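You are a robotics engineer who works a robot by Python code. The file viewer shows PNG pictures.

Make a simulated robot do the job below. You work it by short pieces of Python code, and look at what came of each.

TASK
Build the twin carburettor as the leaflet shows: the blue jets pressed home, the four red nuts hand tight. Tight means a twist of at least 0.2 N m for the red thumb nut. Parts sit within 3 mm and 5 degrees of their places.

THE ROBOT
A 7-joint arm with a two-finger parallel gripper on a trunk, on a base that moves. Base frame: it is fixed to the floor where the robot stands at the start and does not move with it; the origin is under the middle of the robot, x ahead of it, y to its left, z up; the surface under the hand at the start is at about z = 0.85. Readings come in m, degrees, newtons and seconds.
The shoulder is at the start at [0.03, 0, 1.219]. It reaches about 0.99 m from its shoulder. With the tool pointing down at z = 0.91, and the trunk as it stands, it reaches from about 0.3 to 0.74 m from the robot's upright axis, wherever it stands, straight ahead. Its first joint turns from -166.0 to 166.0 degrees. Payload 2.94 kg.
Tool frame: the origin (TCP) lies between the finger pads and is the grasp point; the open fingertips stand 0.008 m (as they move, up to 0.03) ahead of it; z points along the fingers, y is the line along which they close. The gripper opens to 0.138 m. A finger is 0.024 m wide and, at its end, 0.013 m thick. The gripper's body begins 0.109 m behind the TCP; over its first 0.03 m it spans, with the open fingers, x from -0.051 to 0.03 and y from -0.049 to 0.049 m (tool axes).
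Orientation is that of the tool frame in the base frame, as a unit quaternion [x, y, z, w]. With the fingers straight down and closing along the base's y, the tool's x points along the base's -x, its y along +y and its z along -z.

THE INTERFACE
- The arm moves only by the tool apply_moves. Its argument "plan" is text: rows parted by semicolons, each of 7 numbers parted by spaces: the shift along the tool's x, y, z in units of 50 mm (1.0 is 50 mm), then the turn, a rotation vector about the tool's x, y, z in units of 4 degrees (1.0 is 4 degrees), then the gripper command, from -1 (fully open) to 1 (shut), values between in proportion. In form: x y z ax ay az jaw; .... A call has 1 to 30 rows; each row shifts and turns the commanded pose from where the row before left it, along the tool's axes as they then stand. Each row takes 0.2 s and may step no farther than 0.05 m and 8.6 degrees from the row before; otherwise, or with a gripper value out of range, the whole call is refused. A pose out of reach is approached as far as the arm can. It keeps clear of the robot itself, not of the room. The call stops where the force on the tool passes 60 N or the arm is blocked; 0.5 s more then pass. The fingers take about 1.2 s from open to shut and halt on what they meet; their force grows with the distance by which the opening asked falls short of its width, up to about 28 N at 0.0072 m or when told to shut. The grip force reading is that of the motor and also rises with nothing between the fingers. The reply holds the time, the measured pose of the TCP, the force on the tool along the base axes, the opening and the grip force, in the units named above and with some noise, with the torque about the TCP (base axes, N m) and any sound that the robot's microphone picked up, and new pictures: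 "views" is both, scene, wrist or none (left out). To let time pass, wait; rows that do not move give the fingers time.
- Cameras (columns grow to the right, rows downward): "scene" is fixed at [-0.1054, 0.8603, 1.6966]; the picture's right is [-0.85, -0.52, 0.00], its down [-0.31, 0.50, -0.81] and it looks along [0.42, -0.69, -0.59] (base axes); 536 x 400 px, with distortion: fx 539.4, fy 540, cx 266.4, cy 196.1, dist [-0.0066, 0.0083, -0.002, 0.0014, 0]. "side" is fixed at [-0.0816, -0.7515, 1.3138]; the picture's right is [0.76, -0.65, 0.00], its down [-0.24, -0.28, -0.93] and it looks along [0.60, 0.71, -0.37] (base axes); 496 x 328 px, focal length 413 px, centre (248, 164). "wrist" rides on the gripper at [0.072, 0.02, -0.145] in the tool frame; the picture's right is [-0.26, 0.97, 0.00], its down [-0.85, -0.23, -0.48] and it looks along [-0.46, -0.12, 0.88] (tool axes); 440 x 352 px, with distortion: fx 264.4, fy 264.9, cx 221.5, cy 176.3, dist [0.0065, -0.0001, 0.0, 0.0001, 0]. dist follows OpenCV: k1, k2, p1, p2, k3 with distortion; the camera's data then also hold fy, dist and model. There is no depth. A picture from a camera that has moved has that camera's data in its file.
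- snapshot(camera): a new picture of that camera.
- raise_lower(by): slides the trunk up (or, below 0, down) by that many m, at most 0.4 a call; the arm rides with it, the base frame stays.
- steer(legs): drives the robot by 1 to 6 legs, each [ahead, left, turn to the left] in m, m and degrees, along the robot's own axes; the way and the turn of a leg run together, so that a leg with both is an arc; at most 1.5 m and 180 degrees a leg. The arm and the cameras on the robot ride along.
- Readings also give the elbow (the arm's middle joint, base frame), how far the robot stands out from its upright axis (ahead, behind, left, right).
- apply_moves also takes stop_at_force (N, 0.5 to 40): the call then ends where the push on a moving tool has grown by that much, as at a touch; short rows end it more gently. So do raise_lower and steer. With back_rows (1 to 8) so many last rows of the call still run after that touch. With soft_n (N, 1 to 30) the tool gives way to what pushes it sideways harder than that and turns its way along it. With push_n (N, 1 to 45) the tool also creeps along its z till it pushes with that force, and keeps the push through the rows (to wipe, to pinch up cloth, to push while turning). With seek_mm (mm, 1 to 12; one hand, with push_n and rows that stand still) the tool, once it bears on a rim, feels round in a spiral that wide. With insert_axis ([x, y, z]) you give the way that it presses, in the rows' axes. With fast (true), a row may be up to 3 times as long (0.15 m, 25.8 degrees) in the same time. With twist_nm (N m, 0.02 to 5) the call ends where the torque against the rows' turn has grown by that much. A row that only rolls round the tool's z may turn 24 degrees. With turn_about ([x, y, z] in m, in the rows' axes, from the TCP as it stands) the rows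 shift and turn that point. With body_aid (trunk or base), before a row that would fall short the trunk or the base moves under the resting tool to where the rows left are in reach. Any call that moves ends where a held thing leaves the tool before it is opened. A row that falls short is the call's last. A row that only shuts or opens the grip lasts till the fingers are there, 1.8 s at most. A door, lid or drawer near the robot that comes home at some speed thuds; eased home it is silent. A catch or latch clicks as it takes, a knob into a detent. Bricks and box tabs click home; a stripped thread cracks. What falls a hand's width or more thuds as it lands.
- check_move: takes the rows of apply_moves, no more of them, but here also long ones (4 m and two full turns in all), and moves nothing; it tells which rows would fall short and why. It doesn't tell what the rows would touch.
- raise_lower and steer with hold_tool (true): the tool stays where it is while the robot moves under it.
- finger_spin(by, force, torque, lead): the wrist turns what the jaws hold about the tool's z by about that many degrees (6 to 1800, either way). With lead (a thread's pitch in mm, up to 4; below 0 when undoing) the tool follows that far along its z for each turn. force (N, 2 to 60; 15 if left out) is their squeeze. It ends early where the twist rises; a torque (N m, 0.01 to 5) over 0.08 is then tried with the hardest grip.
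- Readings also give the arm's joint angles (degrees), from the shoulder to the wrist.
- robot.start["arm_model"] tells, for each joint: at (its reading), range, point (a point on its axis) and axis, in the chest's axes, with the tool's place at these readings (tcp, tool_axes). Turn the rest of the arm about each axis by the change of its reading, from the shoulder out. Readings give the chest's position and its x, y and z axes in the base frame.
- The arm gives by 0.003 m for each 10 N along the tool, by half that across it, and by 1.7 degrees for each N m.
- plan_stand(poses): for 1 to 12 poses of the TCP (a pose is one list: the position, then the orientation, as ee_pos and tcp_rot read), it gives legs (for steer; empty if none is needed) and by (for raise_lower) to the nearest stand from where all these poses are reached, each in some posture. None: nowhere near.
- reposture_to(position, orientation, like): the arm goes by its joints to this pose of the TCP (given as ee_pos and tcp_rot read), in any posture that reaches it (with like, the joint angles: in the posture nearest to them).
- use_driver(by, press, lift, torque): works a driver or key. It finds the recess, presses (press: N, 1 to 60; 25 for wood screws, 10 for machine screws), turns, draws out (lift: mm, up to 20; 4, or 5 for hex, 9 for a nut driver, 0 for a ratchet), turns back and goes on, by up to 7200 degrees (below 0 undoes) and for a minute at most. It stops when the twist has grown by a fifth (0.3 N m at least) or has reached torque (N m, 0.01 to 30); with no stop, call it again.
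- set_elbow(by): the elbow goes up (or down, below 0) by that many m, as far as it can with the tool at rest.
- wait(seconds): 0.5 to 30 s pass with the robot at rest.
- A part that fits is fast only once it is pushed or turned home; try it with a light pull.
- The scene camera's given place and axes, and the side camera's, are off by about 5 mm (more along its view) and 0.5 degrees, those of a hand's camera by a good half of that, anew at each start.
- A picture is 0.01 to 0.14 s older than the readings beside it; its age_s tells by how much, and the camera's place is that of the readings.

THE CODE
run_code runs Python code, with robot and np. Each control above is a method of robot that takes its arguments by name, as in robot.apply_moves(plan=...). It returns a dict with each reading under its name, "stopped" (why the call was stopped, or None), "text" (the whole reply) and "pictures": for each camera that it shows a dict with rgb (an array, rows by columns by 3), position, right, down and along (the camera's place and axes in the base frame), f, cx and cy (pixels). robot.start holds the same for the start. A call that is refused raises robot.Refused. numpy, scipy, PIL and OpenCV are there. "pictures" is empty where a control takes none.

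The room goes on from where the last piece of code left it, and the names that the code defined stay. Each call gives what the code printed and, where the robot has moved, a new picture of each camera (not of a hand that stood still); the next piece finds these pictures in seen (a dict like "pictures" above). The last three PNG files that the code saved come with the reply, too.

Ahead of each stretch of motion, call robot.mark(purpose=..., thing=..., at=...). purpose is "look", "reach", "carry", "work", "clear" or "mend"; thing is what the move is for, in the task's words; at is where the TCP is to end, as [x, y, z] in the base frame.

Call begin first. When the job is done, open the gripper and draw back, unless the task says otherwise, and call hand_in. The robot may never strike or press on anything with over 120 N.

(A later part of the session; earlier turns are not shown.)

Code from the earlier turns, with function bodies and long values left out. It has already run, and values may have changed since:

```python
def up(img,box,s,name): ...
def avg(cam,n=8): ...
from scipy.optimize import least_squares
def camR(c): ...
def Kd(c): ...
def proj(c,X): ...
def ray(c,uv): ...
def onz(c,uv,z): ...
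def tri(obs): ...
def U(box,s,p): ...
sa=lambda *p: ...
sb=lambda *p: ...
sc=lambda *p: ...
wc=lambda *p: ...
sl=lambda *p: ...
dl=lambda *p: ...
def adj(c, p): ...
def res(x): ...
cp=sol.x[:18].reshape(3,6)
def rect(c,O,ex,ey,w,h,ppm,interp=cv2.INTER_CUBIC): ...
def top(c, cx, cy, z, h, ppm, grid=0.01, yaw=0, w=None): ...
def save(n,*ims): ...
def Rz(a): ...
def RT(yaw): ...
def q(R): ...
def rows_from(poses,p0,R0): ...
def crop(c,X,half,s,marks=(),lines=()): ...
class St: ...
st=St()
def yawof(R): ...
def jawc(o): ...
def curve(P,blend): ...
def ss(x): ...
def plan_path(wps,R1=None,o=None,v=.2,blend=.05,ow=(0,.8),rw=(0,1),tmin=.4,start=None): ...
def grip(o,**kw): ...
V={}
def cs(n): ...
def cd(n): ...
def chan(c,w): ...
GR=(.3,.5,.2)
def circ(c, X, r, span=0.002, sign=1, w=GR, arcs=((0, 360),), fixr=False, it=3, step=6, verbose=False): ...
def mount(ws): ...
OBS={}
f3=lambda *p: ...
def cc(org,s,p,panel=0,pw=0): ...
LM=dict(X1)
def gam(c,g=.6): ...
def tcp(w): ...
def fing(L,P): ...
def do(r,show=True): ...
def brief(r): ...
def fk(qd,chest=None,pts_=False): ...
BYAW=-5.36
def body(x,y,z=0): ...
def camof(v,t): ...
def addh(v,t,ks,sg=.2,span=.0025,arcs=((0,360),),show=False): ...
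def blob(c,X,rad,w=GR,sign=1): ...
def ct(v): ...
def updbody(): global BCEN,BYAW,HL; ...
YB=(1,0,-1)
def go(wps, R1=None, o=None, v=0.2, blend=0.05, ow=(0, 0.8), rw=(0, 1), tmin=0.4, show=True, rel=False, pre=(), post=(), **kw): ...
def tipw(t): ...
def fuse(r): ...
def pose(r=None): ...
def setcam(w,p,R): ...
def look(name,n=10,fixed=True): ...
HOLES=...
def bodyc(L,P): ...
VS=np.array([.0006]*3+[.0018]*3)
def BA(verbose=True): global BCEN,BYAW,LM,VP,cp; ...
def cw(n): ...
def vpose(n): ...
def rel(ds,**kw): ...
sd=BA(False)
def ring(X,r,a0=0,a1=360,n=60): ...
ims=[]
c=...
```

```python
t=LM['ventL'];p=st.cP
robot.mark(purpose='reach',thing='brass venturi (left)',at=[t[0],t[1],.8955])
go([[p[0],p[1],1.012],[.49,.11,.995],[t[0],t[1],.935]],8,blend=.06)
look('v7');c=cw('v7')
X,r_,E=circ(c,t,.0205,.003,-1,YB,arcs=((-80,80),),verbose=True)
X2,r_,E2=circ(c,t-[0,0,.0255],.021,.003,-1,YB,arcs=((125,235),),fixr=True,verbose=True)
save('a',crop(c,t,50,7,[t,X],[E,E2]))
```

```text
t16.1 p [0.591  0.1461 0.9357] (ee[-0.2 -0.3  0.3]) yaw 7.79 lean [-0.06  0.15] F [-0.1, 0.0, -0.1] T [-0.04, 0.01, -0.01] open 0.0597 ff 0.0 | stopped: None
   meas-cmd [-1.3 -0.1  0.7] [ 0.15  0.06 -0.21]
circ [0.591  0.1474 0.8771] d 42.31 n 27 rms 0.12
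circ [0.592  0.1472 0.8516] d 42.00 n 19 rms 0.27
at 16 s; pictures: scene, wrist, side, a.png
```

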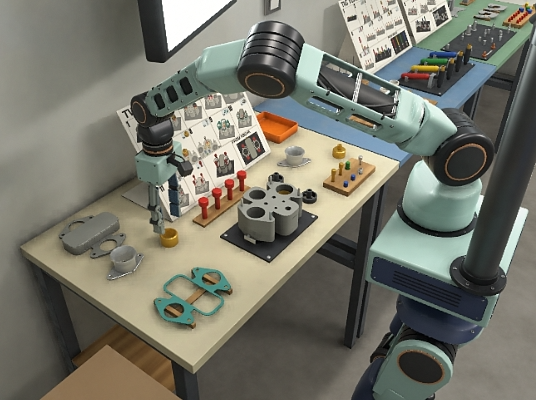

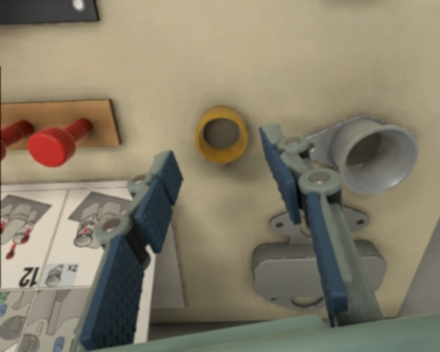

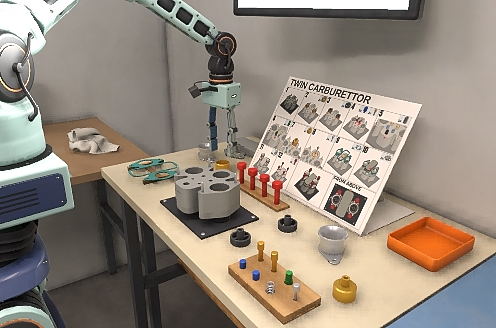

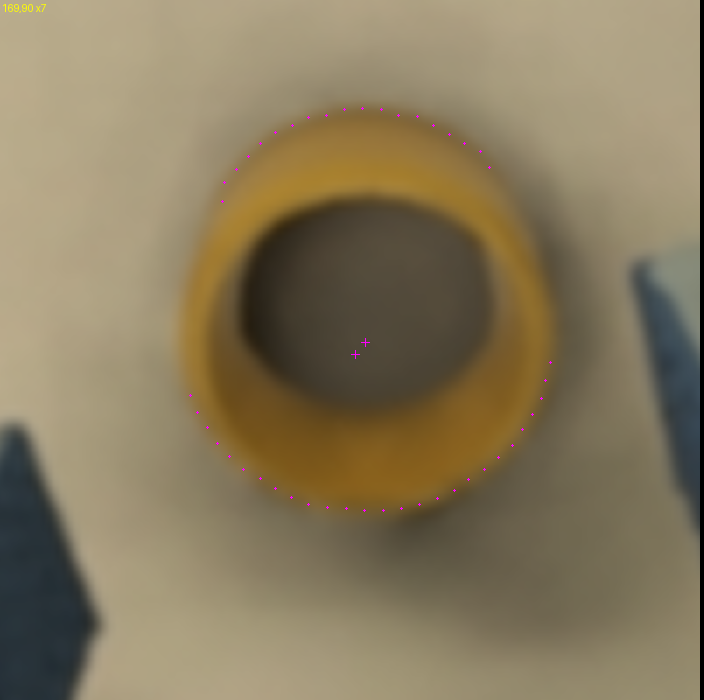

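```python
go([[.5915,.1473,.915],[.5915,.1473,.8955]],v=.08,blend=.01)
grip(.036)
b=LM['barrelL'];held=np.array([0,0,.0435]);tg=b+[0,0,.006]-RT(BYAW)@held;p=st.cP
robot.mark(purpose='carry',thing='brass venturi into the left barrel',at=[b[0],b[1],.9645])
go([[p[0],p[1],.935],[.47,.125,1.005],[tg[0],tg[1],1.012],tg],BYAW,blend=.05)
look('v8')
def loc(v,ks,span=.0025,sg=.12,fit=True):
    c=cw(v);uv=[]
    for k in ks:
        X,r_,E=circ(c,LM[k],HOLES[k][2],span,1,GR)
        ok=abs(r_-HOLES[k][2])<.0006 and len(E)>45
        print(k,'d %.2f'%(r_*2000),np.round((X-LM[k])[:2]*1000,1),len(E),'' if ok else 'BAD',end=' | ')
        if ok: OBS[(k,v,'w')]=(proj(c,X),sg)
    print(); return pnp(v)
def pnp(v):
    o=[(LM[k[0]],*OBS[k]) for k in OBS if k[1]==v and k[2]=='w']
    X=np.array([a[0] for a in o]);uv=np.array([a[1] for a in o]);sg=np.array([a[2] for a in o])
    f=lambda x:np.r_[((proj(adj(adj(V[v]['w'],x),cp[2]),X)-uv)/sg[:,None]).ravel(),x/VS]
    s=least_squares(f,np.zeros(6),x_scale=.001,loss='soft_l1',f_scale=2);VP[v]=s.x
    p,R=vpose(v);print('pnp cost %.1f'%s.cost,'tcp',p,'vis-read',np.round((p-V[v]['w']['p'])*1000,2),'vis-cmd',np.round((p-st.cP)*1000,2),'lean',np.round(np.degrees(R[:2,2]),2))
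    return p,R
p,R=loc('v8',['pump','jetR','jetL','tubeR','tubeL'])
c=ct('v8')
X,r_,E=circ(c,[0,0,.018],.0205,.003,-1,YB,arcs=((110,250),),verbose=True)
X2,r2,E2=circ(c,[0,0,.0435],.021,.003,-1,YB,arcs=((-55,55),),fixr=True,verbose=True)
print('bottom - hole',(p+R@X2-b)*1000)
save('a',crop(c,X,60,6,[X,X2],[E,E2]))
```

```text
t17.3 p [0.5905 0.1478 0.8954] (ee[-0.4  0.9  0.7]) yaw 8.30 lean [-0.09  0.12] F [-0.4, -0.4, 0.9] T [-0.01, 0.01, -0.01] open 0.0597 ff 0.2 | stopped: None
   meas-cmd [-1.   0.5 -0.1] [0.12 0.09 0.3 ]
t18.3 p [0.5906 0.1479 0.8954] (ee[-0.4  0.9  0.8]) yaw 8.30 lean [-0.09  0.14] F [0.9, 0.0, -0.7] T [0.03, 0.0, -0.02] open 0.0422 ff 18.9 | stopped: None
   > mean force: [0.19, -0.15, -0.04]
t21.1 p [0.4206 0.0296 0.9815] (ee[ 0.1  0.7 -0.1]) yaw -5.04 lean [-0.13  0.01] F [0.3, 0.2, -0.6] T [0.02, -0.02, 0.01] open 0.0422 ff 19.0 | stopped: None
   meas-cmd [-0.2 -0.9 -1.1] [0.01 0.13 0.27]
pump d 14.12 [-0.7  0.1] 60  | jetR d 6.18 [-0.7  0. ] 60  | jetL d 6.20 [-0.7 -0. ] 60  | tubeR d 8.87 [-0.7  0. ] 60  | tubeL d 8.96 [ 0.7 -1. ] 36 BAD | 
pnp cost 0.8 tcp [0.4212 0.0296 0.9816] vis-read [ 0.63 -0.01  0.06] vis-cmd [ 0.48 -0.95 -1.07] lean [-0.09  0.01]
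circ [-0.0003  0.0001  0.018 ] d 41.33 n 24 rms 0.10
circ [0.0002 0.0002 0.0435] d 42.00 n 19 rms 0.15
bottom - hole [ 0.2653 -0.7606  4.9316]
at 21 s; pictures: scene, wrist, side, a.png
```

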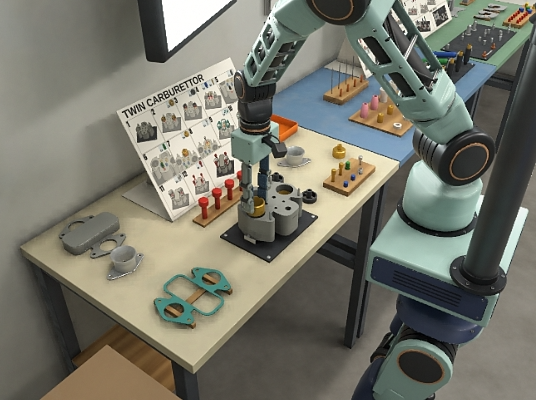

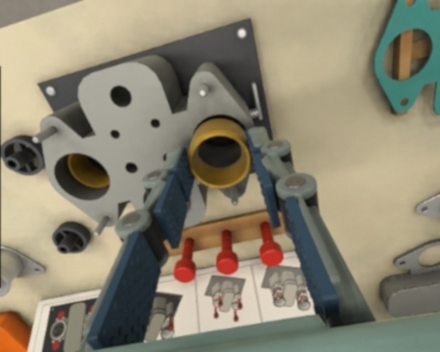

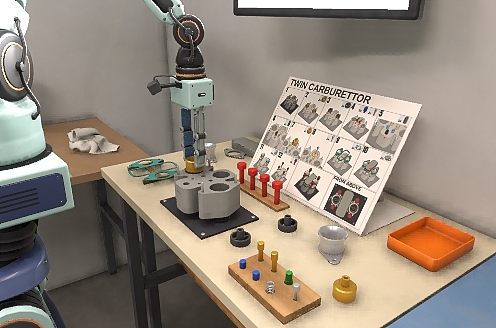

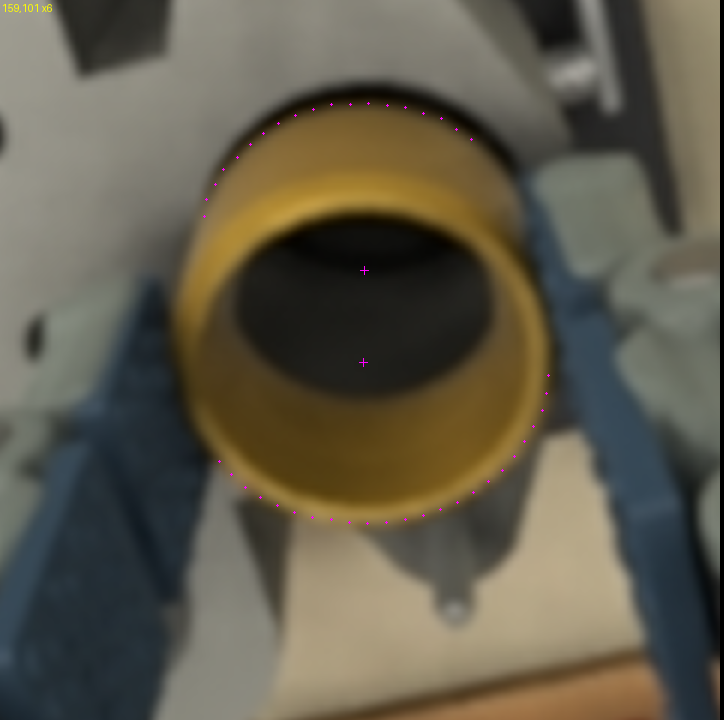

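```python
r=rel([[-.0003,.0008,-.003],[-.0003,.0008,-.017]],v=.025,blend=.002,stop_at_force=6)
if not r['stopped']:
    robot.mark(purpose='clear',thing='brass venturi (left)',at=list(st.cP))
    grip(.06)
look('v9');loc('v9',['pump','jetR','jetL','tubeR'])
c=gam(cw('v9'))
save('a',crop(c,LM['barrelL'],50,7,lines=[ring(LM['barrelL']-[0,0,d],.0205,-60,60) for d in(.015,.02,.025)]))
c=cw('v8')
for k in('screw_nearL','screw_nearR'): OBS[(k,'v8','w')]=(blob(c,LM[k],7),.25)
sd=BA()
c=cw('v3');a=LM['auxN'];print(a,LM['auxF'])
save('b',crop(c,a-[0,0,.01],32,10,lines=[ring(a,.006),ring(a-[0,0,.014],.021)]),crop(cd('start'),a-[0,0,.01],16,20,lines=[ring(a,.006,n=20),ring(a-[0,0,.014],.021),ring([a[0],a[1],.8515],.021)]))
```

```text
t22.6 p [0.4197 0.0319 0.9659] (ee[0.1 0.1 0.1]) yaw -4.94 lean [-0.27  0.06] F [-0.8, -1.2, -0.7] T [-0.05, 0.05, 0.01] open 0.0422 ff 16.9 | stopped: None
   meas-cmd [-0.7  0.5  0.3] [0.06 0.27 0.36]
t23.4 p [0.4201 0.0323 0.9659] (ee[0.  0.1 0. ]) yaw -4.88 lean [-0.27  0.05] F [0.4, -0.4, -0.1] T [0.02, -0.01, 0.03] open 0.0606 ff 0.1 | stopped: None
   > mean force: [-0.4, -0.24, -0.28]
pump d 14.33 [-0.7  0.1] 60  | jetR d 6.33 [-0.6  0.1] 60  | jetL d 6.33 [-0.6  0.2] 60  | tubeR d 8.82 [-0.6 -0.1] 60  | 
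pnp cost 2.0 tcp [0.4208 0.032  0.9654] vis-read [ 0.67 -0.29 -0.45] vis-cmd [ 0.3  0.6 -0.2] lean [-0.25  0.06]
cost 33.9 wrist [ 1.2215 -2.1889  4.8843 -5.0367  1.0761  0.2101] sd [0.3267 0.6019 1.3016 2.1341 1.5638 1.3374] body [ 0.4151 -0.0271  0.9333] -5.270472071223913 [0.0076 0.0278 0.03  ]
('start', 's') rms 0.18  []
('start', 'd') rms 0.19  []
('start', 'w') rms 0.22 [-0.03  0.35 -0.16 -1.52  0.73 -0.42] []
('v1', 'w') rms 0.08 [ 0.33 -0.04  0.11  0.05  0.08  0.61] []
('v2', 'w') rms 0.04 [-0.24 -0.45 -0.23  0.49 -0.71  0.34] []
('v3', 'w') rms 0.05 [-0.31 -0.38 -0.23  1.   -0.    0.04] []
('v4', 'w') rms 0.05 [ 0.38 -0.29  0.03  0.92 -0.95 -0.82] []
('v5', 'w') rms 0.03 [-0.22  0.47 -0.16 -0.63 -0.26  0.33] []
('v8', 'w') rms 0.07 [ 0.03  0.06  0.14 -1.3   0.54 -0.39] []
('v9', 'w') rms 0.05 [-0.13  0.21  0.5  -0.12  0.38 -0.36] []
[ 0.3881 -0.183   0.879 ] [ 0.5026 -0.2046  0.8791]
at 23 s; pictures: scene, wrist, side, a.png, b.png
```

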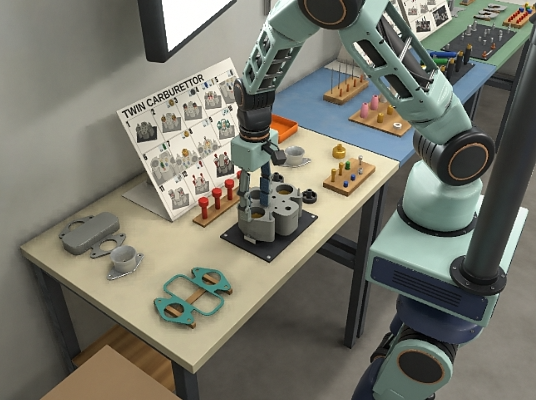

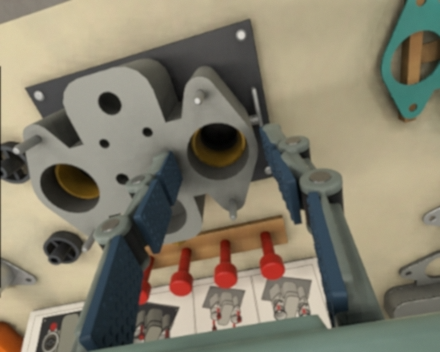

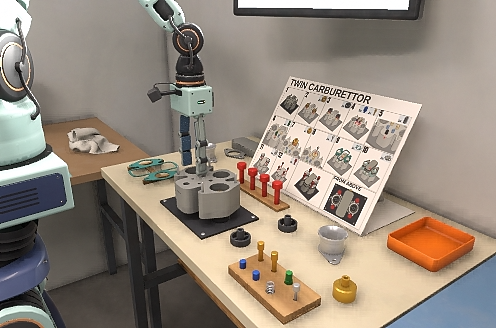

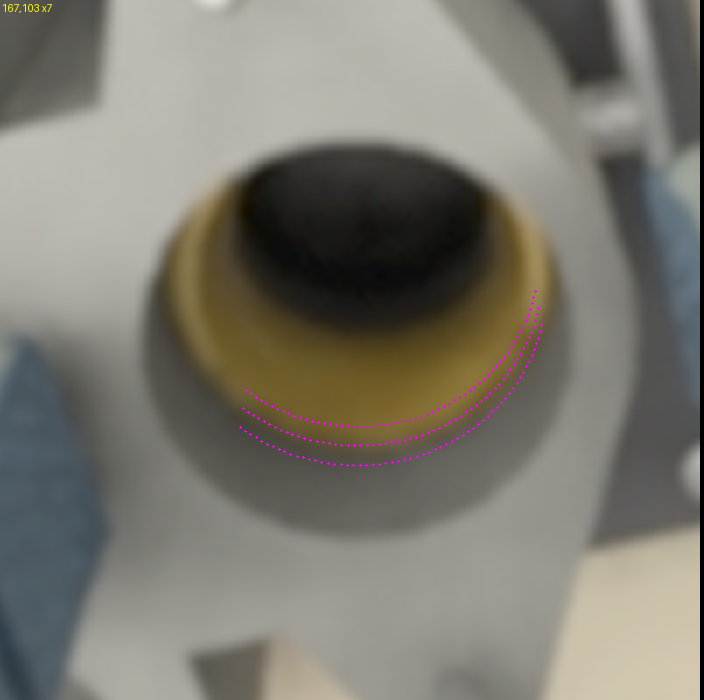

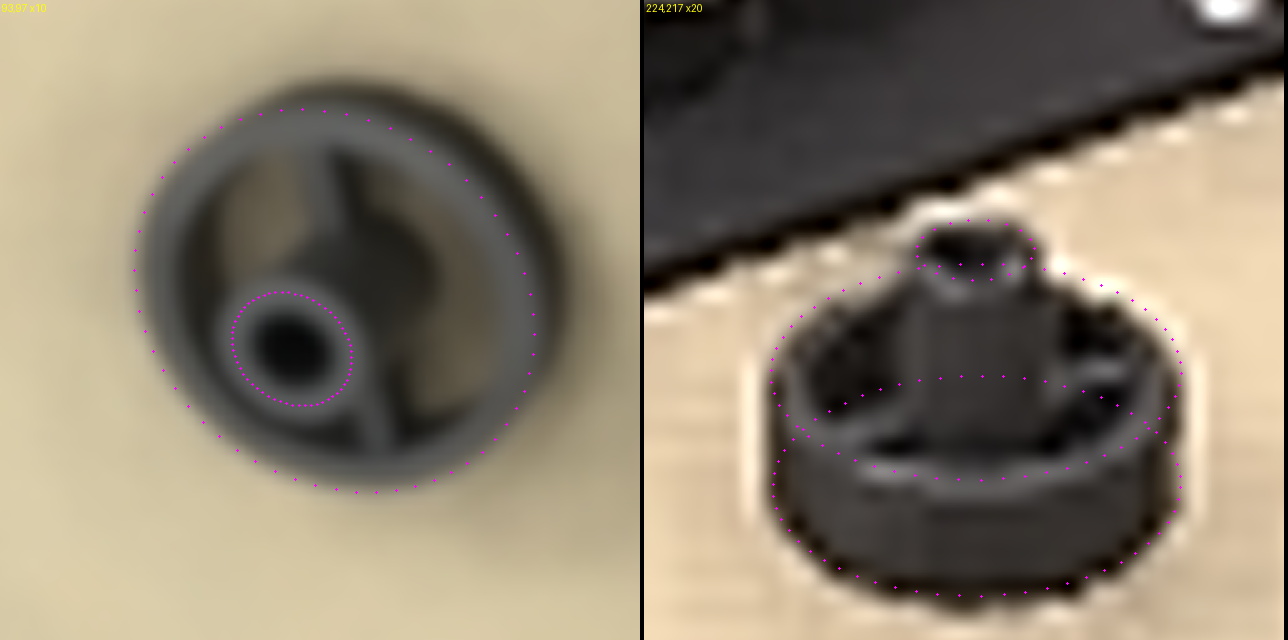

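```python
LO=LM['leafTL'];Lx=LM['leafTR']-LO;Lw=np.linalg.norm(Lx);Lx/=Lw;Ly=LM['leafBR']-LM['leafTR'];Lh=np.linalg.norm(Ly);Ly/=Lh
def leaf(v,u0,v0,w,h,ppm,t='w',g=.7):
    return rect(gam(camof(v,t),g),LO+Lx*u0+Ly*v0,Lx,Ly,w,h,ppm)
save('a',leaf('v3',.29,.205,.115,.09,6500),leaf('v4',.29,.205,.115,.09,6500))
save('b',leaf('v8',.29,.205,.115,.09,6500),leaf('start',.29,.205,.115,.09,6500,'d'))
save('c',top(gam(cw('v3')),*LM['auxN'][:2],.865,.03,8000,grid=0,yaw=BYAW),top(gam(cw('v8')),*LM['auxF'][:2],.865,.03,8000,grid=0,yaw=BYAW),top(gam(cw('v9')),*LM['auxF'][:2],.865,.03,8000,grid=0,yaw=BYAW))
```

```text
at 23 s; pictures: a.png, b.png, c.png
```

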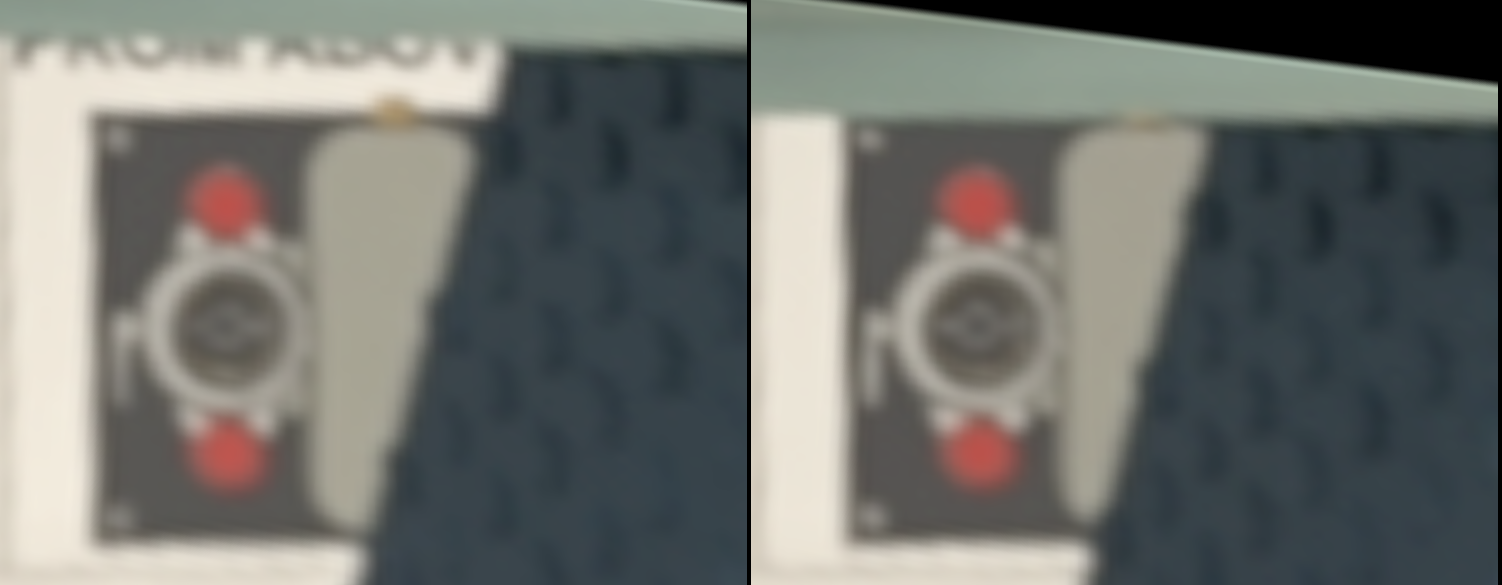

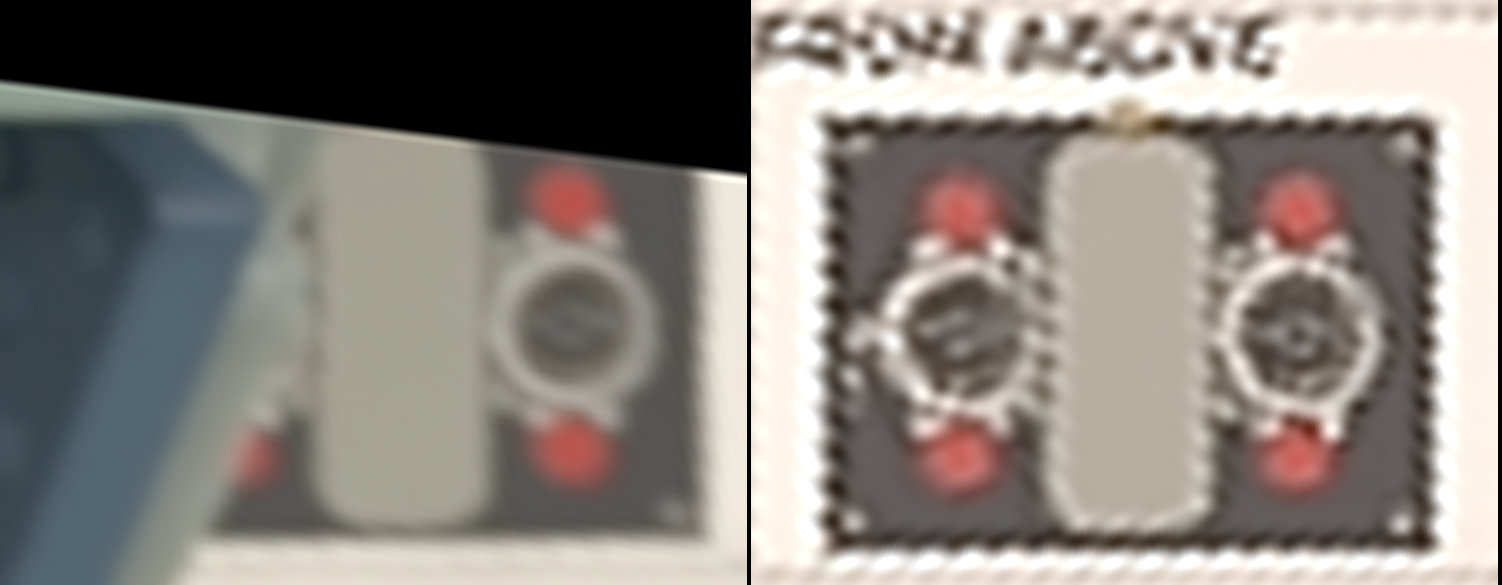

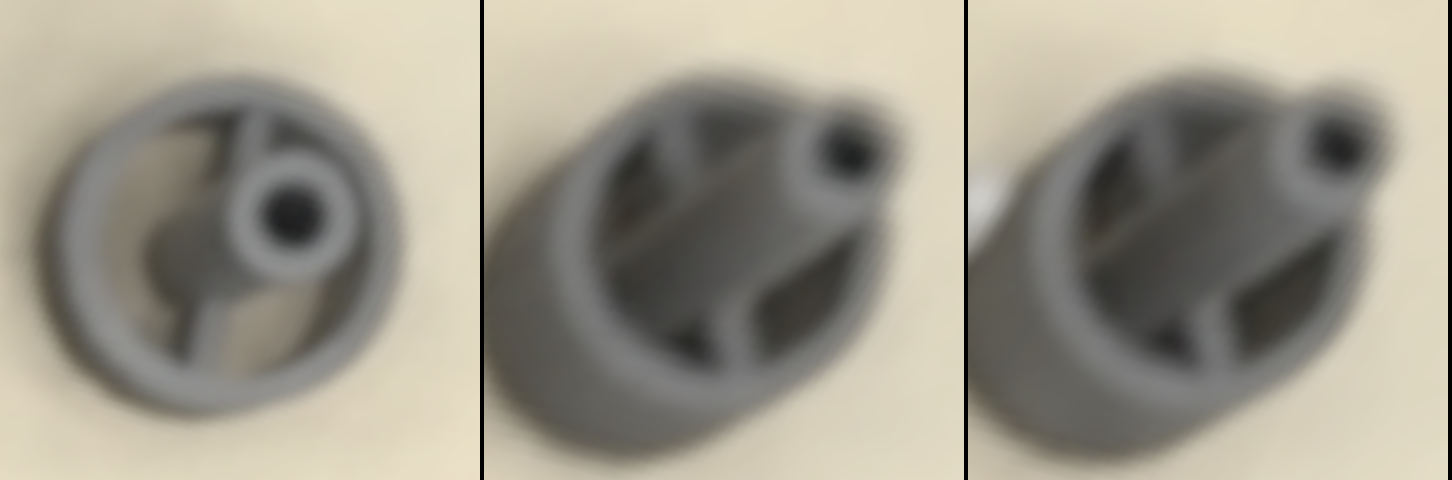

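```python
t=LM['auxN'];p=st.cP
robot.mark(purpose='reach',thing='black insert (near)',at=[t[0],t[1],.9])
go([[p[0],p[1],1.015],[t[0],t[1]+.01,1.005],[t[0],t[1],.925]],BYAW,.036,blend=.055,ow=(.15,.8))
look('a1');c=cw('a1')
X,r_,E=circ(c,t,.0039,.0025,1,verbose=True);OBS[('auxN','a1','w')]=(proj(c,X),.15)
X2,r2,E2=circ(c,t-[0,0,.014],.021,.003,1,arcs=((-70,70),),verbose=True)
X3,r3,E3=circ(c,t-[0,0,.028],.021,.003,1,arcs=((120,240),),verbose=True)
save('a',crop(gam(c),t,50,7,[t,X],[E,E2,E3]),top(gam(c),*X[:2],.865,.03,11000,grid=0,yaw=BYAW))
print((X-t)*1000)
```

```text
t26.1 p [ 0.3876 -0.1813  0.9229] (ee[0.4 0.6 0.3]) yaw -5.21 lean [-0.16 -0.13] F [0.1, 0.0, 0.9] T [0.05, 0.01, -0.02] open 0.0354 ff 0.0 | stopped: None
   meas-cmd [-0.5  1.7 -2.1] [-0.13  0.16  0.06]
circ [ 0.3876 -0.182   0.879 ] d 8.47 n 60 rms 0.06
circ [ 0.3868 -0.1816  0.865 ] d 43.18 n 24 rms 0.46
circ [ 0.3877 -0.1821  0.851 ] d 42.58 n 20 rms 0.06
[-0.4973  0.9951  0.    ]
at 26 s; pictures: scene, wrist, side, a.png
```

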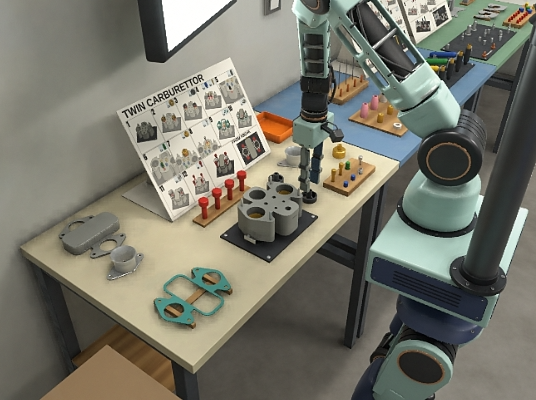

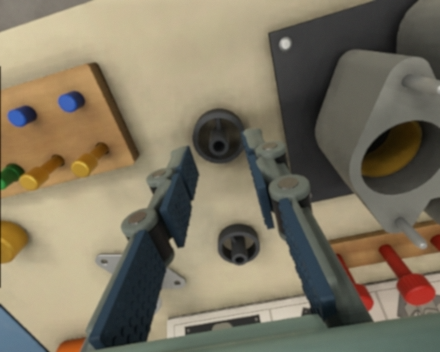

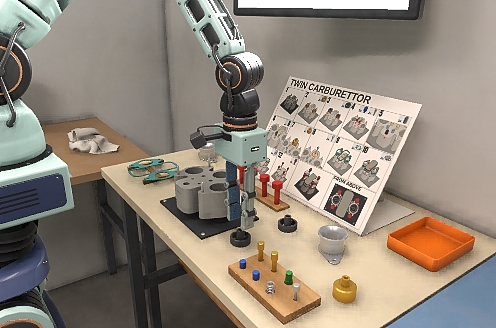

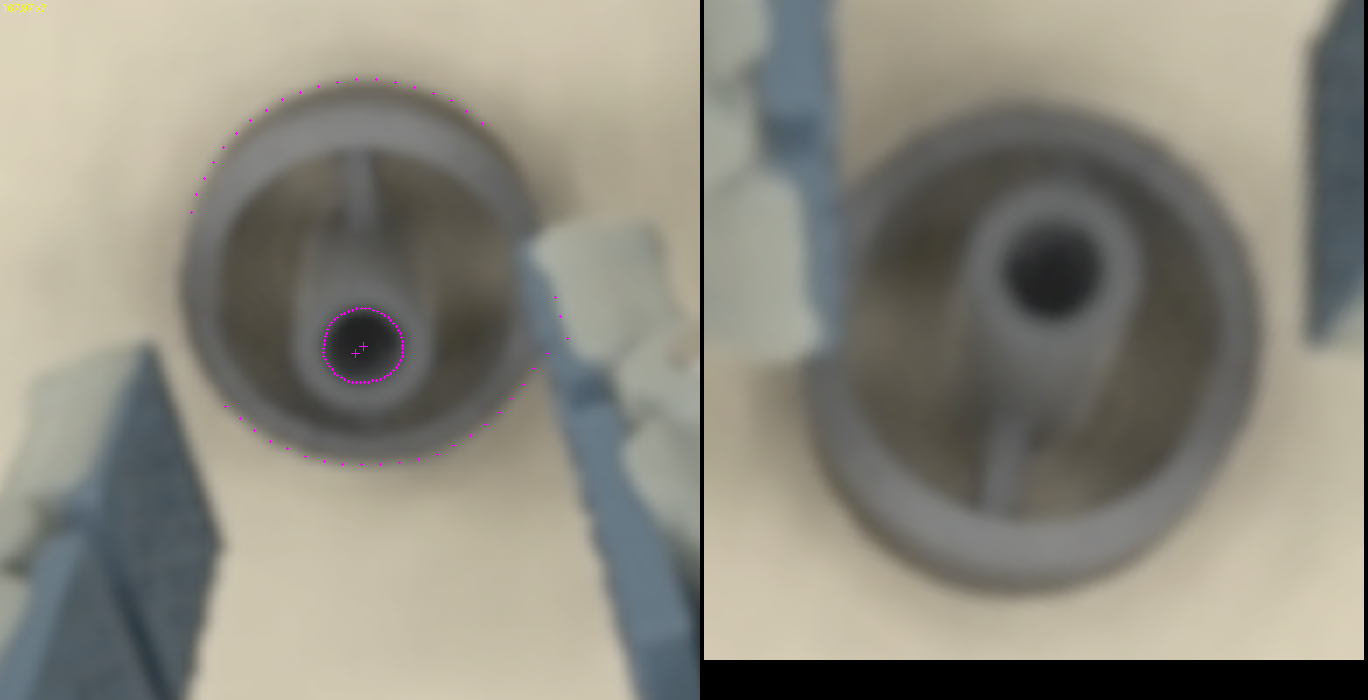

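```python
c=cw('a1');OBS[('screw_nearR','a1','w')]=(blob(c,LM['screw_nearR'],8),.25)
X4,_,_=circ(c,LM['auxF'],.004,.003,1,verbose=True);OBS[('auxF','a1','w')]=(proj(c,X4),.25)
p,R=vpose('a1');d=np.array([X[0],X[1],.9])-p;print(d)
rel([[d[0],d[1],d[2]/2],d],v=.06,blend=.005)
grip(.009)
b=LM['barrelR'];held=np.array([0,0,.049]);tg=b+[0,0,.007]-RT(BYAW)@held;p=st.cP
robot.mark(purpose='carry',thing='black insert into the right barrel',at=[b[0],b[1],.9645])
go([[p[0],p[1],1.018],[tg[0],tg[1],1.018],tg],BYAW-77.7,blend=.045)
look('a2')
c=cw('a2');save('a',crop(gam(c),(220,176),220,3,[LM[k] for k in HOLES]))
```

```text
circ [ 0.5044 -0.2049  0.8791] d 10.55 n 60 rms 0.86
[-0.     -0.0007 -0.0229]
t27.0 p [ 0.3888 -0.1816  0.9001] (ee[0.  0.3 0.1]) yaw -5.21 lean [-0.14 -0.14] F [0.2, 0.7, -0.4] T [-0.02, 0.0, 0.02] open 0.0354 ff 0.1 | stopped: None
   meas-cmd [ 0.7  2.2 -2. ] [-0.14  0.14  0.06]
t28.1 p [ 0.3889 -0.1816  0.9001] (ee[0.  0.2 0. ]) yaw -5.21 lean [-0.08 -0.14] F [-1.0, -0.4, -0.9] T [0.03, 0.0, 0.0] open 0.0131 ff 14.0 | stopped: None
   > mean force: [0.21, 0.0, 0.07]
t31.4 p [ 0.4101 -0.085   0.9884] (ee[0.2 1.3 1. ]) yaw -82.93 lean [0.22 0.01] F [0.1, -0.3, -0.6] T [-0.03, -0.04, 0.0] open 0.0131 ff 14.4 | stopped: None
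   meas-cmd [ 0.3 -0.1 -0.9] [ 0.01 -0.22  0.04]
at 31 s; pictures: scene, wrist, side, a.png
```

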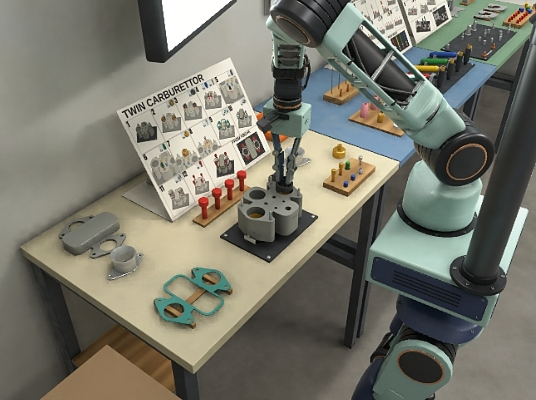

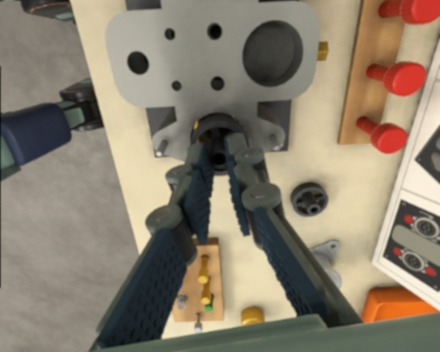

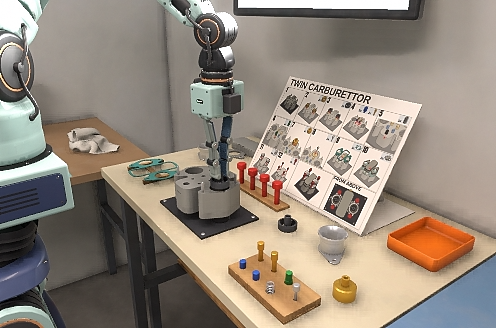

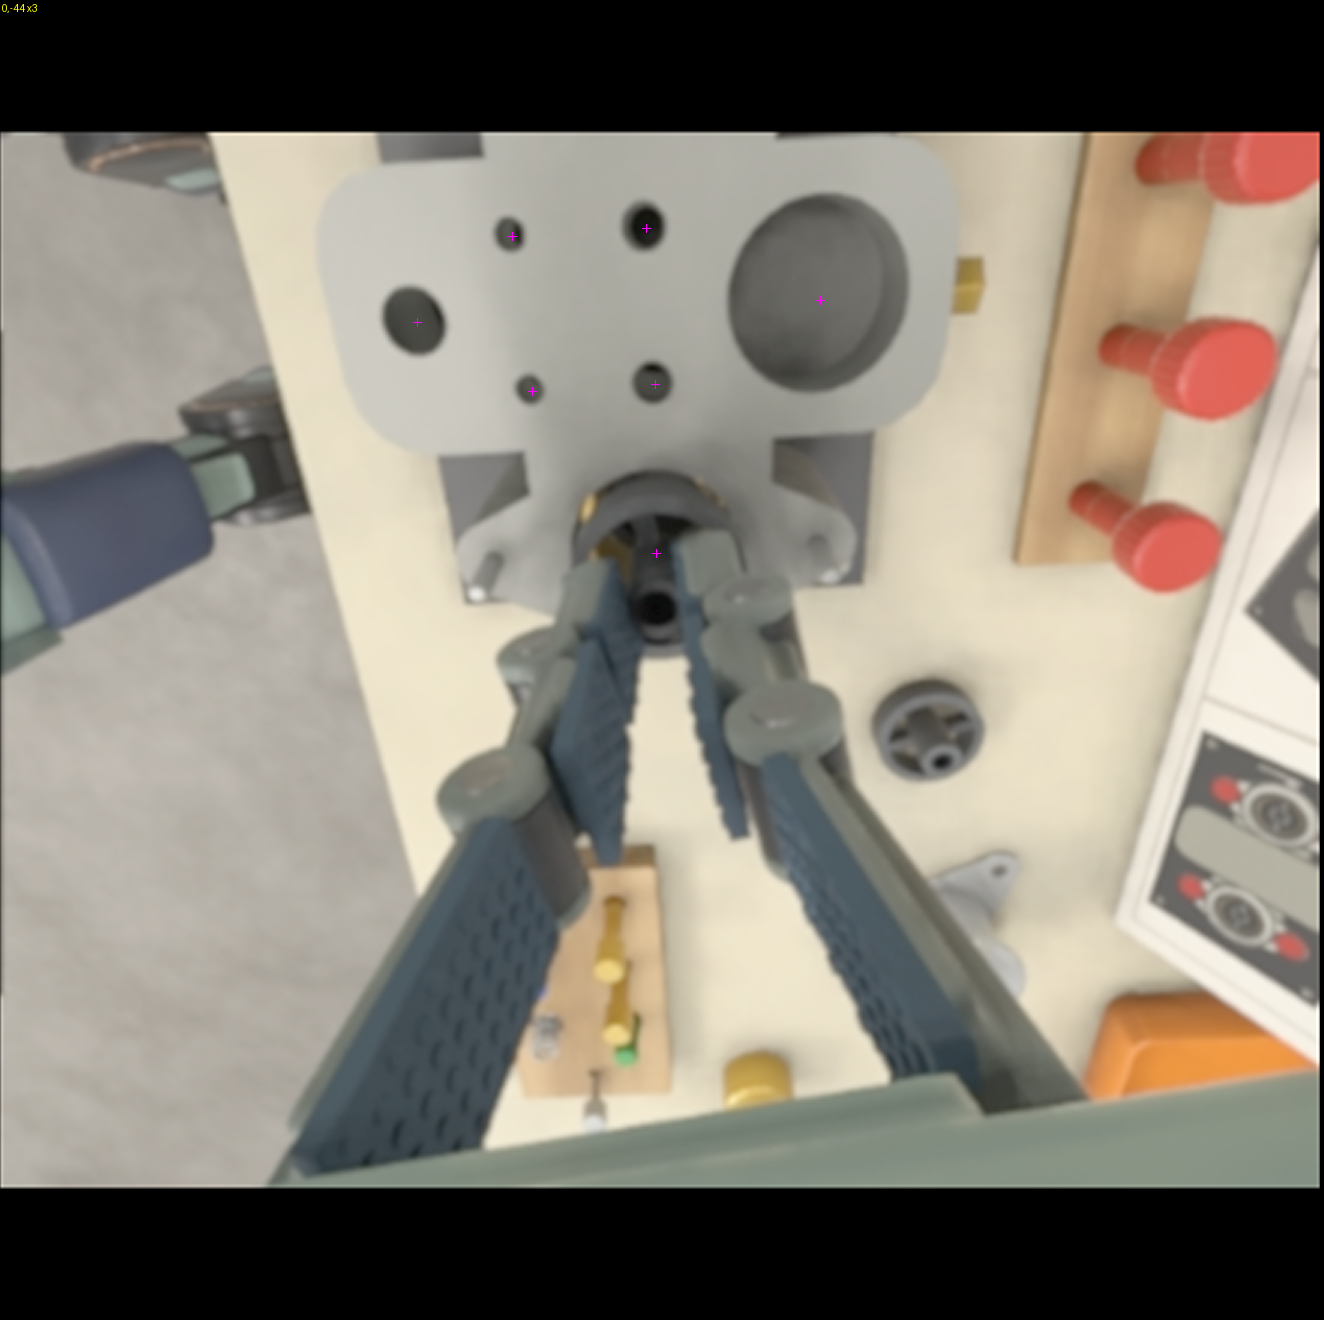

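```python
del OBS[('auxF','a1','w')]
p,R=loc('a2',['pump','jetR','jetL','tubeR','tubeL','bowl'])
c=cw('a2');X4,_,E4=circ(c,LM['auxF'],.004,.002,1,verbose=True);OBS[('auxF','a2','w')]=(proj(c,X4),.25)
sd=BA();p,R=vpose('a2');b=LM['barrelR']
c=ct('a2')
X,r_,E=circ(c,[0,0,.021],.004,.002,1,verbose=True)
X2,r2,E2=circ(c,[0,0,.035],.021,.002,1,arcs=((160,200),),fixr=True,step=2,verbose=True)
print('hub - hole',(p+R@[X[0],X[1],.049]-b)*1000)
save('a',crop(gam(c,.5),X+[0,0,.014],45,10,[X],[E,E2,ring([X[0],X[1],.049],.021,-60,60,20),ring([X[0],X[1],.035],.021,-60,60,20)]),crop(cd('a2'),b,30,12,lines=[ring(p+R@[X[0],X[1],.049],.021)]))
```

```text
pump d 14.18 [-0.7  0.5] 60  | jetR d 6.52 [-0.6  0.5] 60  | jetL d 6.43 [-0.7  0.6] 60  | tubeR d 9.23 [-0.7  0.5] 60  | tubeL d 9.22 [-0.7  0.6] 60  | bowl d 40.38 [-0.6  0.7] 60  | 
pnp cost 2.7 tcp [ 0.4106 -0.0855  0.9883] vis-read [ 0.51 -0.54 -0.08] vis-cmd [ 0.81 -0.66 -0.95] lean [ 0.27 -0.03]
circ [ 0.5028 -0.2055  0.8791] d 7.08 n 60 rms 0.11
cost 36.6 wrist [ 1.3229 -2.1475  4.7561 -4.5882  0.6956  0.2354] sd [0.304  0.5806 1.1569 1.9444 1.4468 1.2856] body [ 0.4149 -0.0268  0.9334] -5.261913257065465 [0.0076 0.0279 0.03  ]
('start', 's') rms 0.18  []
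('start', 'd') rms 0.19  []
('start', 'w') rms 0.23 [ 0.03  0.35 -0.28 -1.59  1.13 -0.43] []
('v1', 'w') rms 0.08 [ 0.34 -0.1   0.07  0.19  0.14  0.55] []
('v2', 'w') rms 0.04 [-0.25 -0.55 -0.26  0.62 -0.72  0.31] []
('v3', 'w') rms 0.07 [-0.21 -0.48 -0.31  1.23  0.32 -0.13] []
('v4', 'w') rms 0.05 [ 0.49 -0.4  -0.04  1.19 -0.63 -0.97] []
('v5', 'w') rms 0.03 [-0.12  0.34 -0.25 -0.41  0.06  0.14] []
('v8', 'w') rms 0.07 [ 0.14 -0.05  0.07 -1.14  0.71 -0.31] []
('v9', 'w') rms 0.04 [-0.01  0.08  0.42  0.02  0.51 -0.28] []
('a1', 'w') rms 0.02 [-0.4   0.37  0.21 -0.81 -0.74 -0.19] []
('a2', 'w') rms 0.04 [ 0.39  0.2   0.31 -0.12 -0.06  0.76] []
circ [ 0.0002 -0.0001  0.021 ] d 8.81 n 54 rms 0.51
circ [0.0007 0.0008 0.035 ] d 42.00 n 11 rms 0.09
hub - hole [ 0.8858 -0.5866  5.832 ]
at 31 s; pictures: a.png
```

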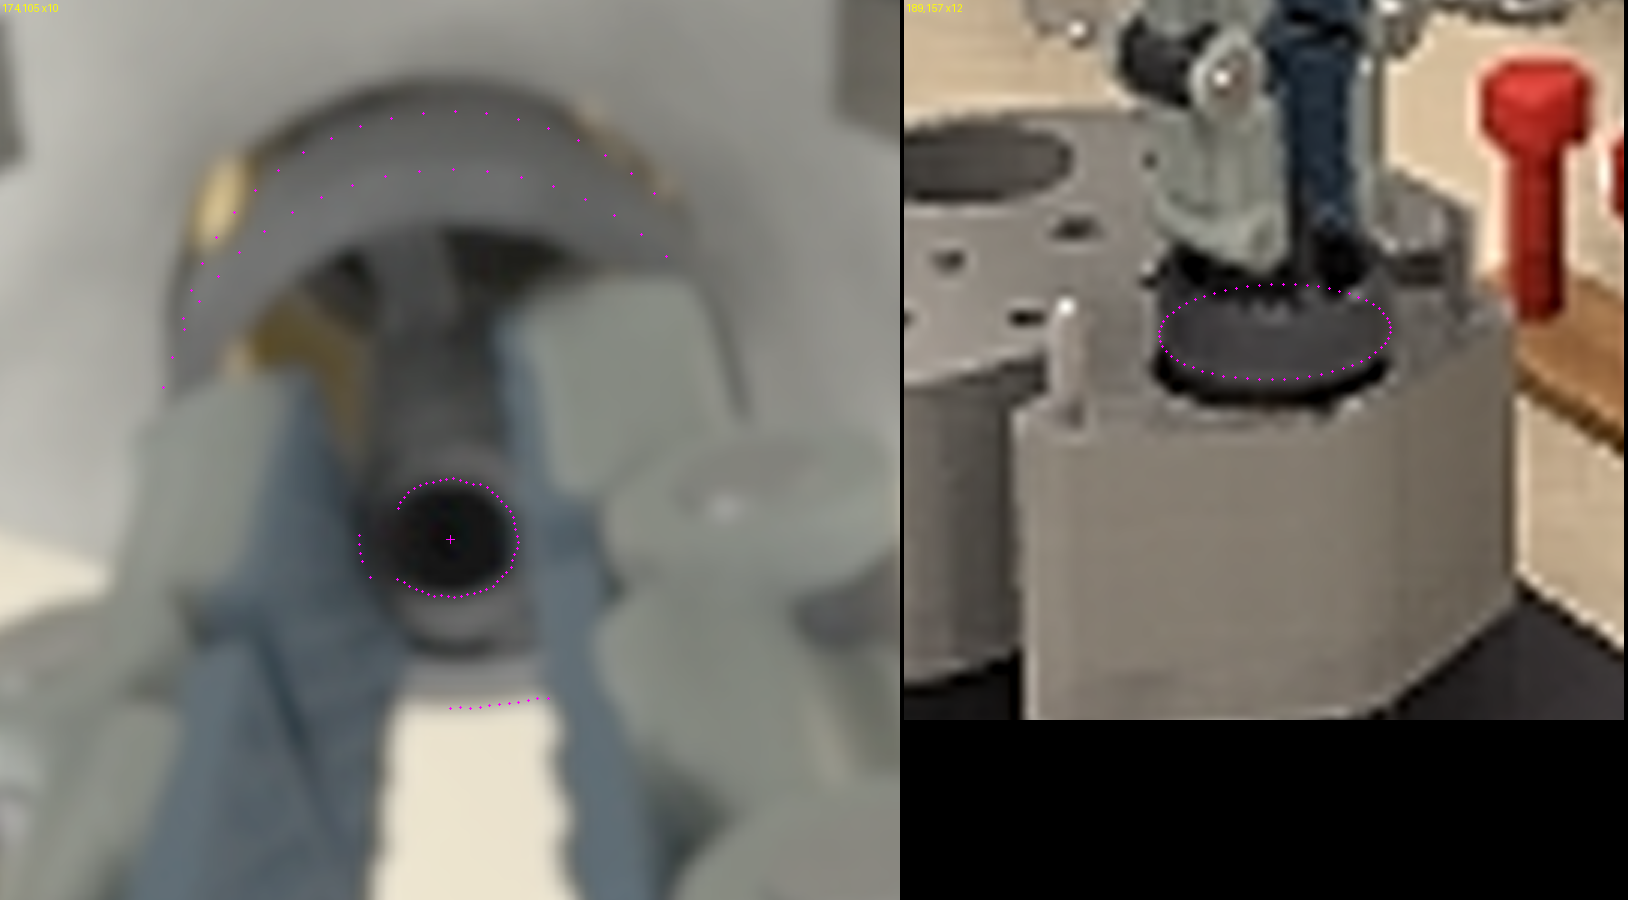

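```python
r=rel([[-.0009,.0004,-.003],[-.0009,.0004,-.0238]],v=.025,blend=.002,stop_at_force=6)
if not r['stopped']:
    robot.mark(purpose='clear',thing='black insert (right barrel)',at=list(st.cP))
    grip(.034)
look('a3');loc('a3',['pump','jetR','jetL','tubeR','tubeL','bowl'])
c=gam(cw('a3'),.5);b=LM['barrelR']
save('a',crop(c,b,45,8,lines=[ring(b+[0,0,.0085],.004,n=20)]),top(c,*b[:2],b[2]-.0055,.03,11000,grid=0,yaw=BYAW))
```

```text
t33.3 p [ 0.4086 -0.0848  0.9663] (ee[0.7 0.1 0.6]) yaw -82.88 lean [ 0.23 -0.12] F [0.2, 1.0, 3.8] T [-0.05, 0.02, 0.0] open 0.0131 ff 14.0 | stopped: None
   meas-cmd [-0.3 -0.3  0.8] [-0.12 -0.23  0.09]
t34.1 p [ 0.4097 -0.0833  0.9641] (ee[-0.1 -0.3 -0.2]) yaw -82.90 lean [ 0.24 -0.08] F [-0.2, 0.7, -0.2] T [0.01, 0.02, 0.01] open 0.0337 ff 0.2 | stopped: None
   > mean force: [-0.4, 0.12, 1.21]
pump d 14.25 [0.5 1.3] 60  | jetR d 6.62 [0.5 1.3] 60  | jetL d 6.57 [0.4 1.2] 60  | tubeR d 9.32 [0.4 1.3] 60  | tubeL d 9.39 [0.4 1.2] 60  | bowl d 40.39 [0.4 1.3] 60  | 
pnp cost 2.8 tcp [ 0.4093 -0.0845  0.9645] vis-read [-0.37 -1.18  0.37] vis-cmd [ 0.46 -0.   -0.94] lean [ 0.19 -0.16]
at 34 s; pictures: scene, wrist, side, a.png
```

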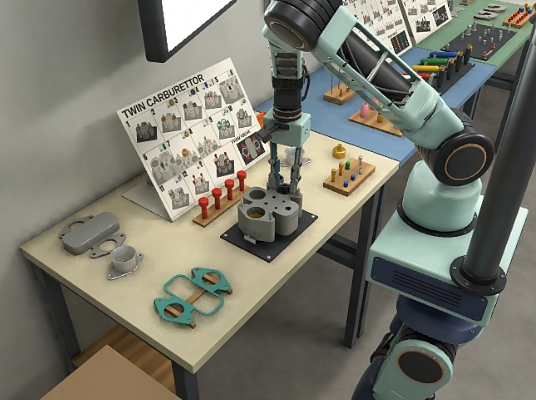

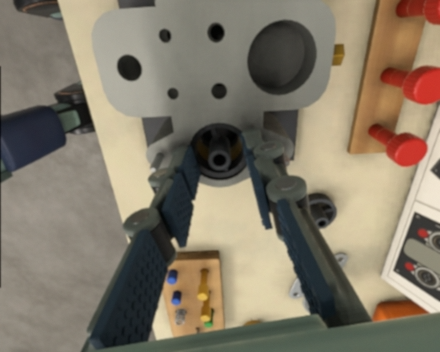

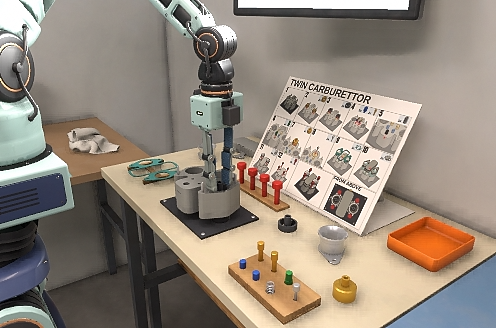

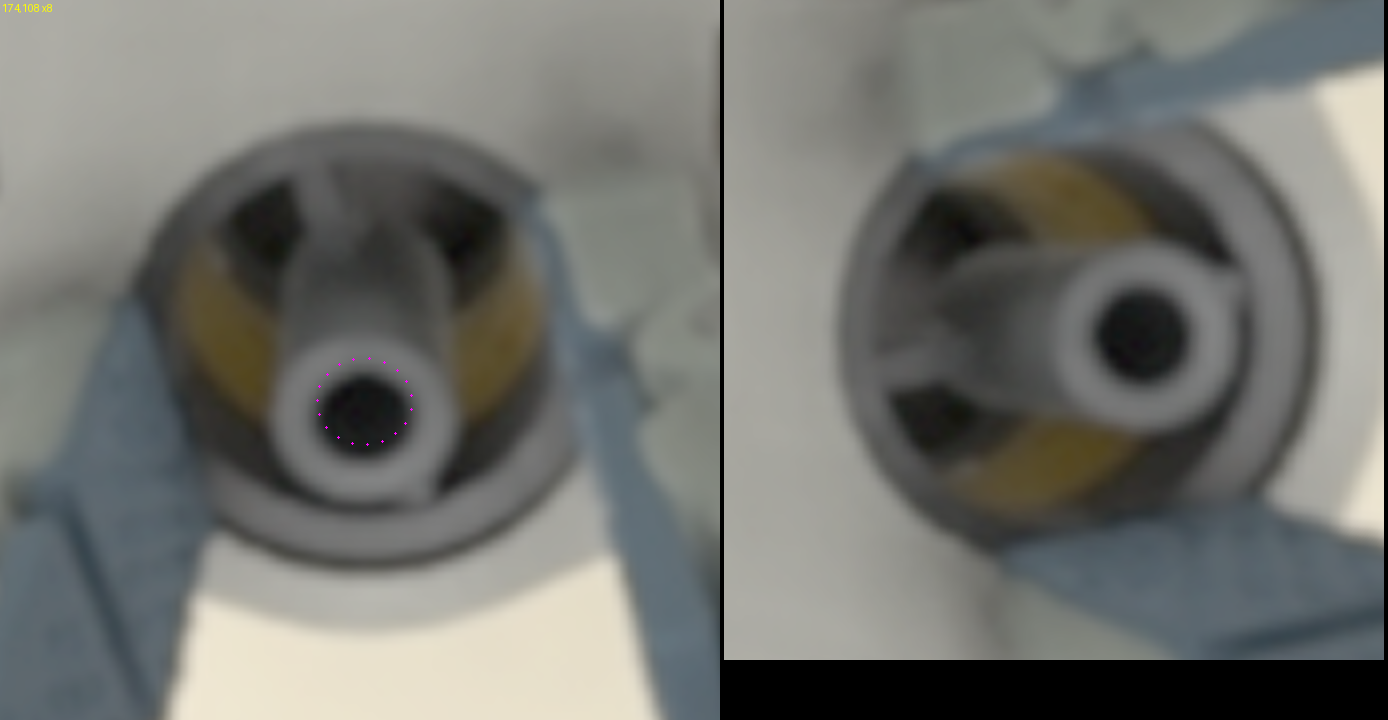

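```python
c=cw('a3');b=LM['barrelR']
for z in(.008,.01,.012):
    X,r_,E=circ(c,b+[0,0,z],.004,.0015,1);print(z,(X-b)*1000,r_*2000)
for z in(-.001,-.003,-.005):
    X,r_,E=circ(c,b+[0,0,z],.0165,.0025,1,arcs=((40,110),(215,235),(290,310)));print('ring inner',z,(X-b)*1000,r_*2000)
c1=cw('a1');t=np.array([.3876,-.182,.865])
X,r_,E1=circ(c1,t,.0165,.0025,1,arcs=((100,160),(190,300)),verbose=True)
save('a',crop(gam(c,.5),b,45,8,lines=[E,ring(b,.0216)]),crop(gam(c1,.5),t,45,8,lines=[E1,ring(t,.021)]))
save('b',crop(gam(cd('a3')),b,20,16,lines=[ring(b,.0216),ring(b+[0,0,.009],.007,n=20)]),crop(gam(cs('a3')),b,20,16,lines=[ring(b,.0216),ring(b+[0,0,.009],.007,n=20)]))
```

```text
0.008 [-0.3376 -1.7281  8.    ] 8.51935622522978
0.01 [-0.185  -0.7945 10.    ] 8.41543628655904
0.012 [-0.0469  0.1321 12.    ] 8.301919281516943
ring inner -0.001 [ 0.0565  1.1613 -1.    ] 33.87366227591564
ring inner -0.003 [-0.0874  0.3322 -3.    ] 34.28428791584203
ring inner -0.005 [-0.2049 -0.5025 -5.    ] 34.678564407796294
circ [ 0.3878 -0.1825  0.865 ] d 34.45 n 29 rms 0.18
at 34 s; pictures: a.png, b.png
```

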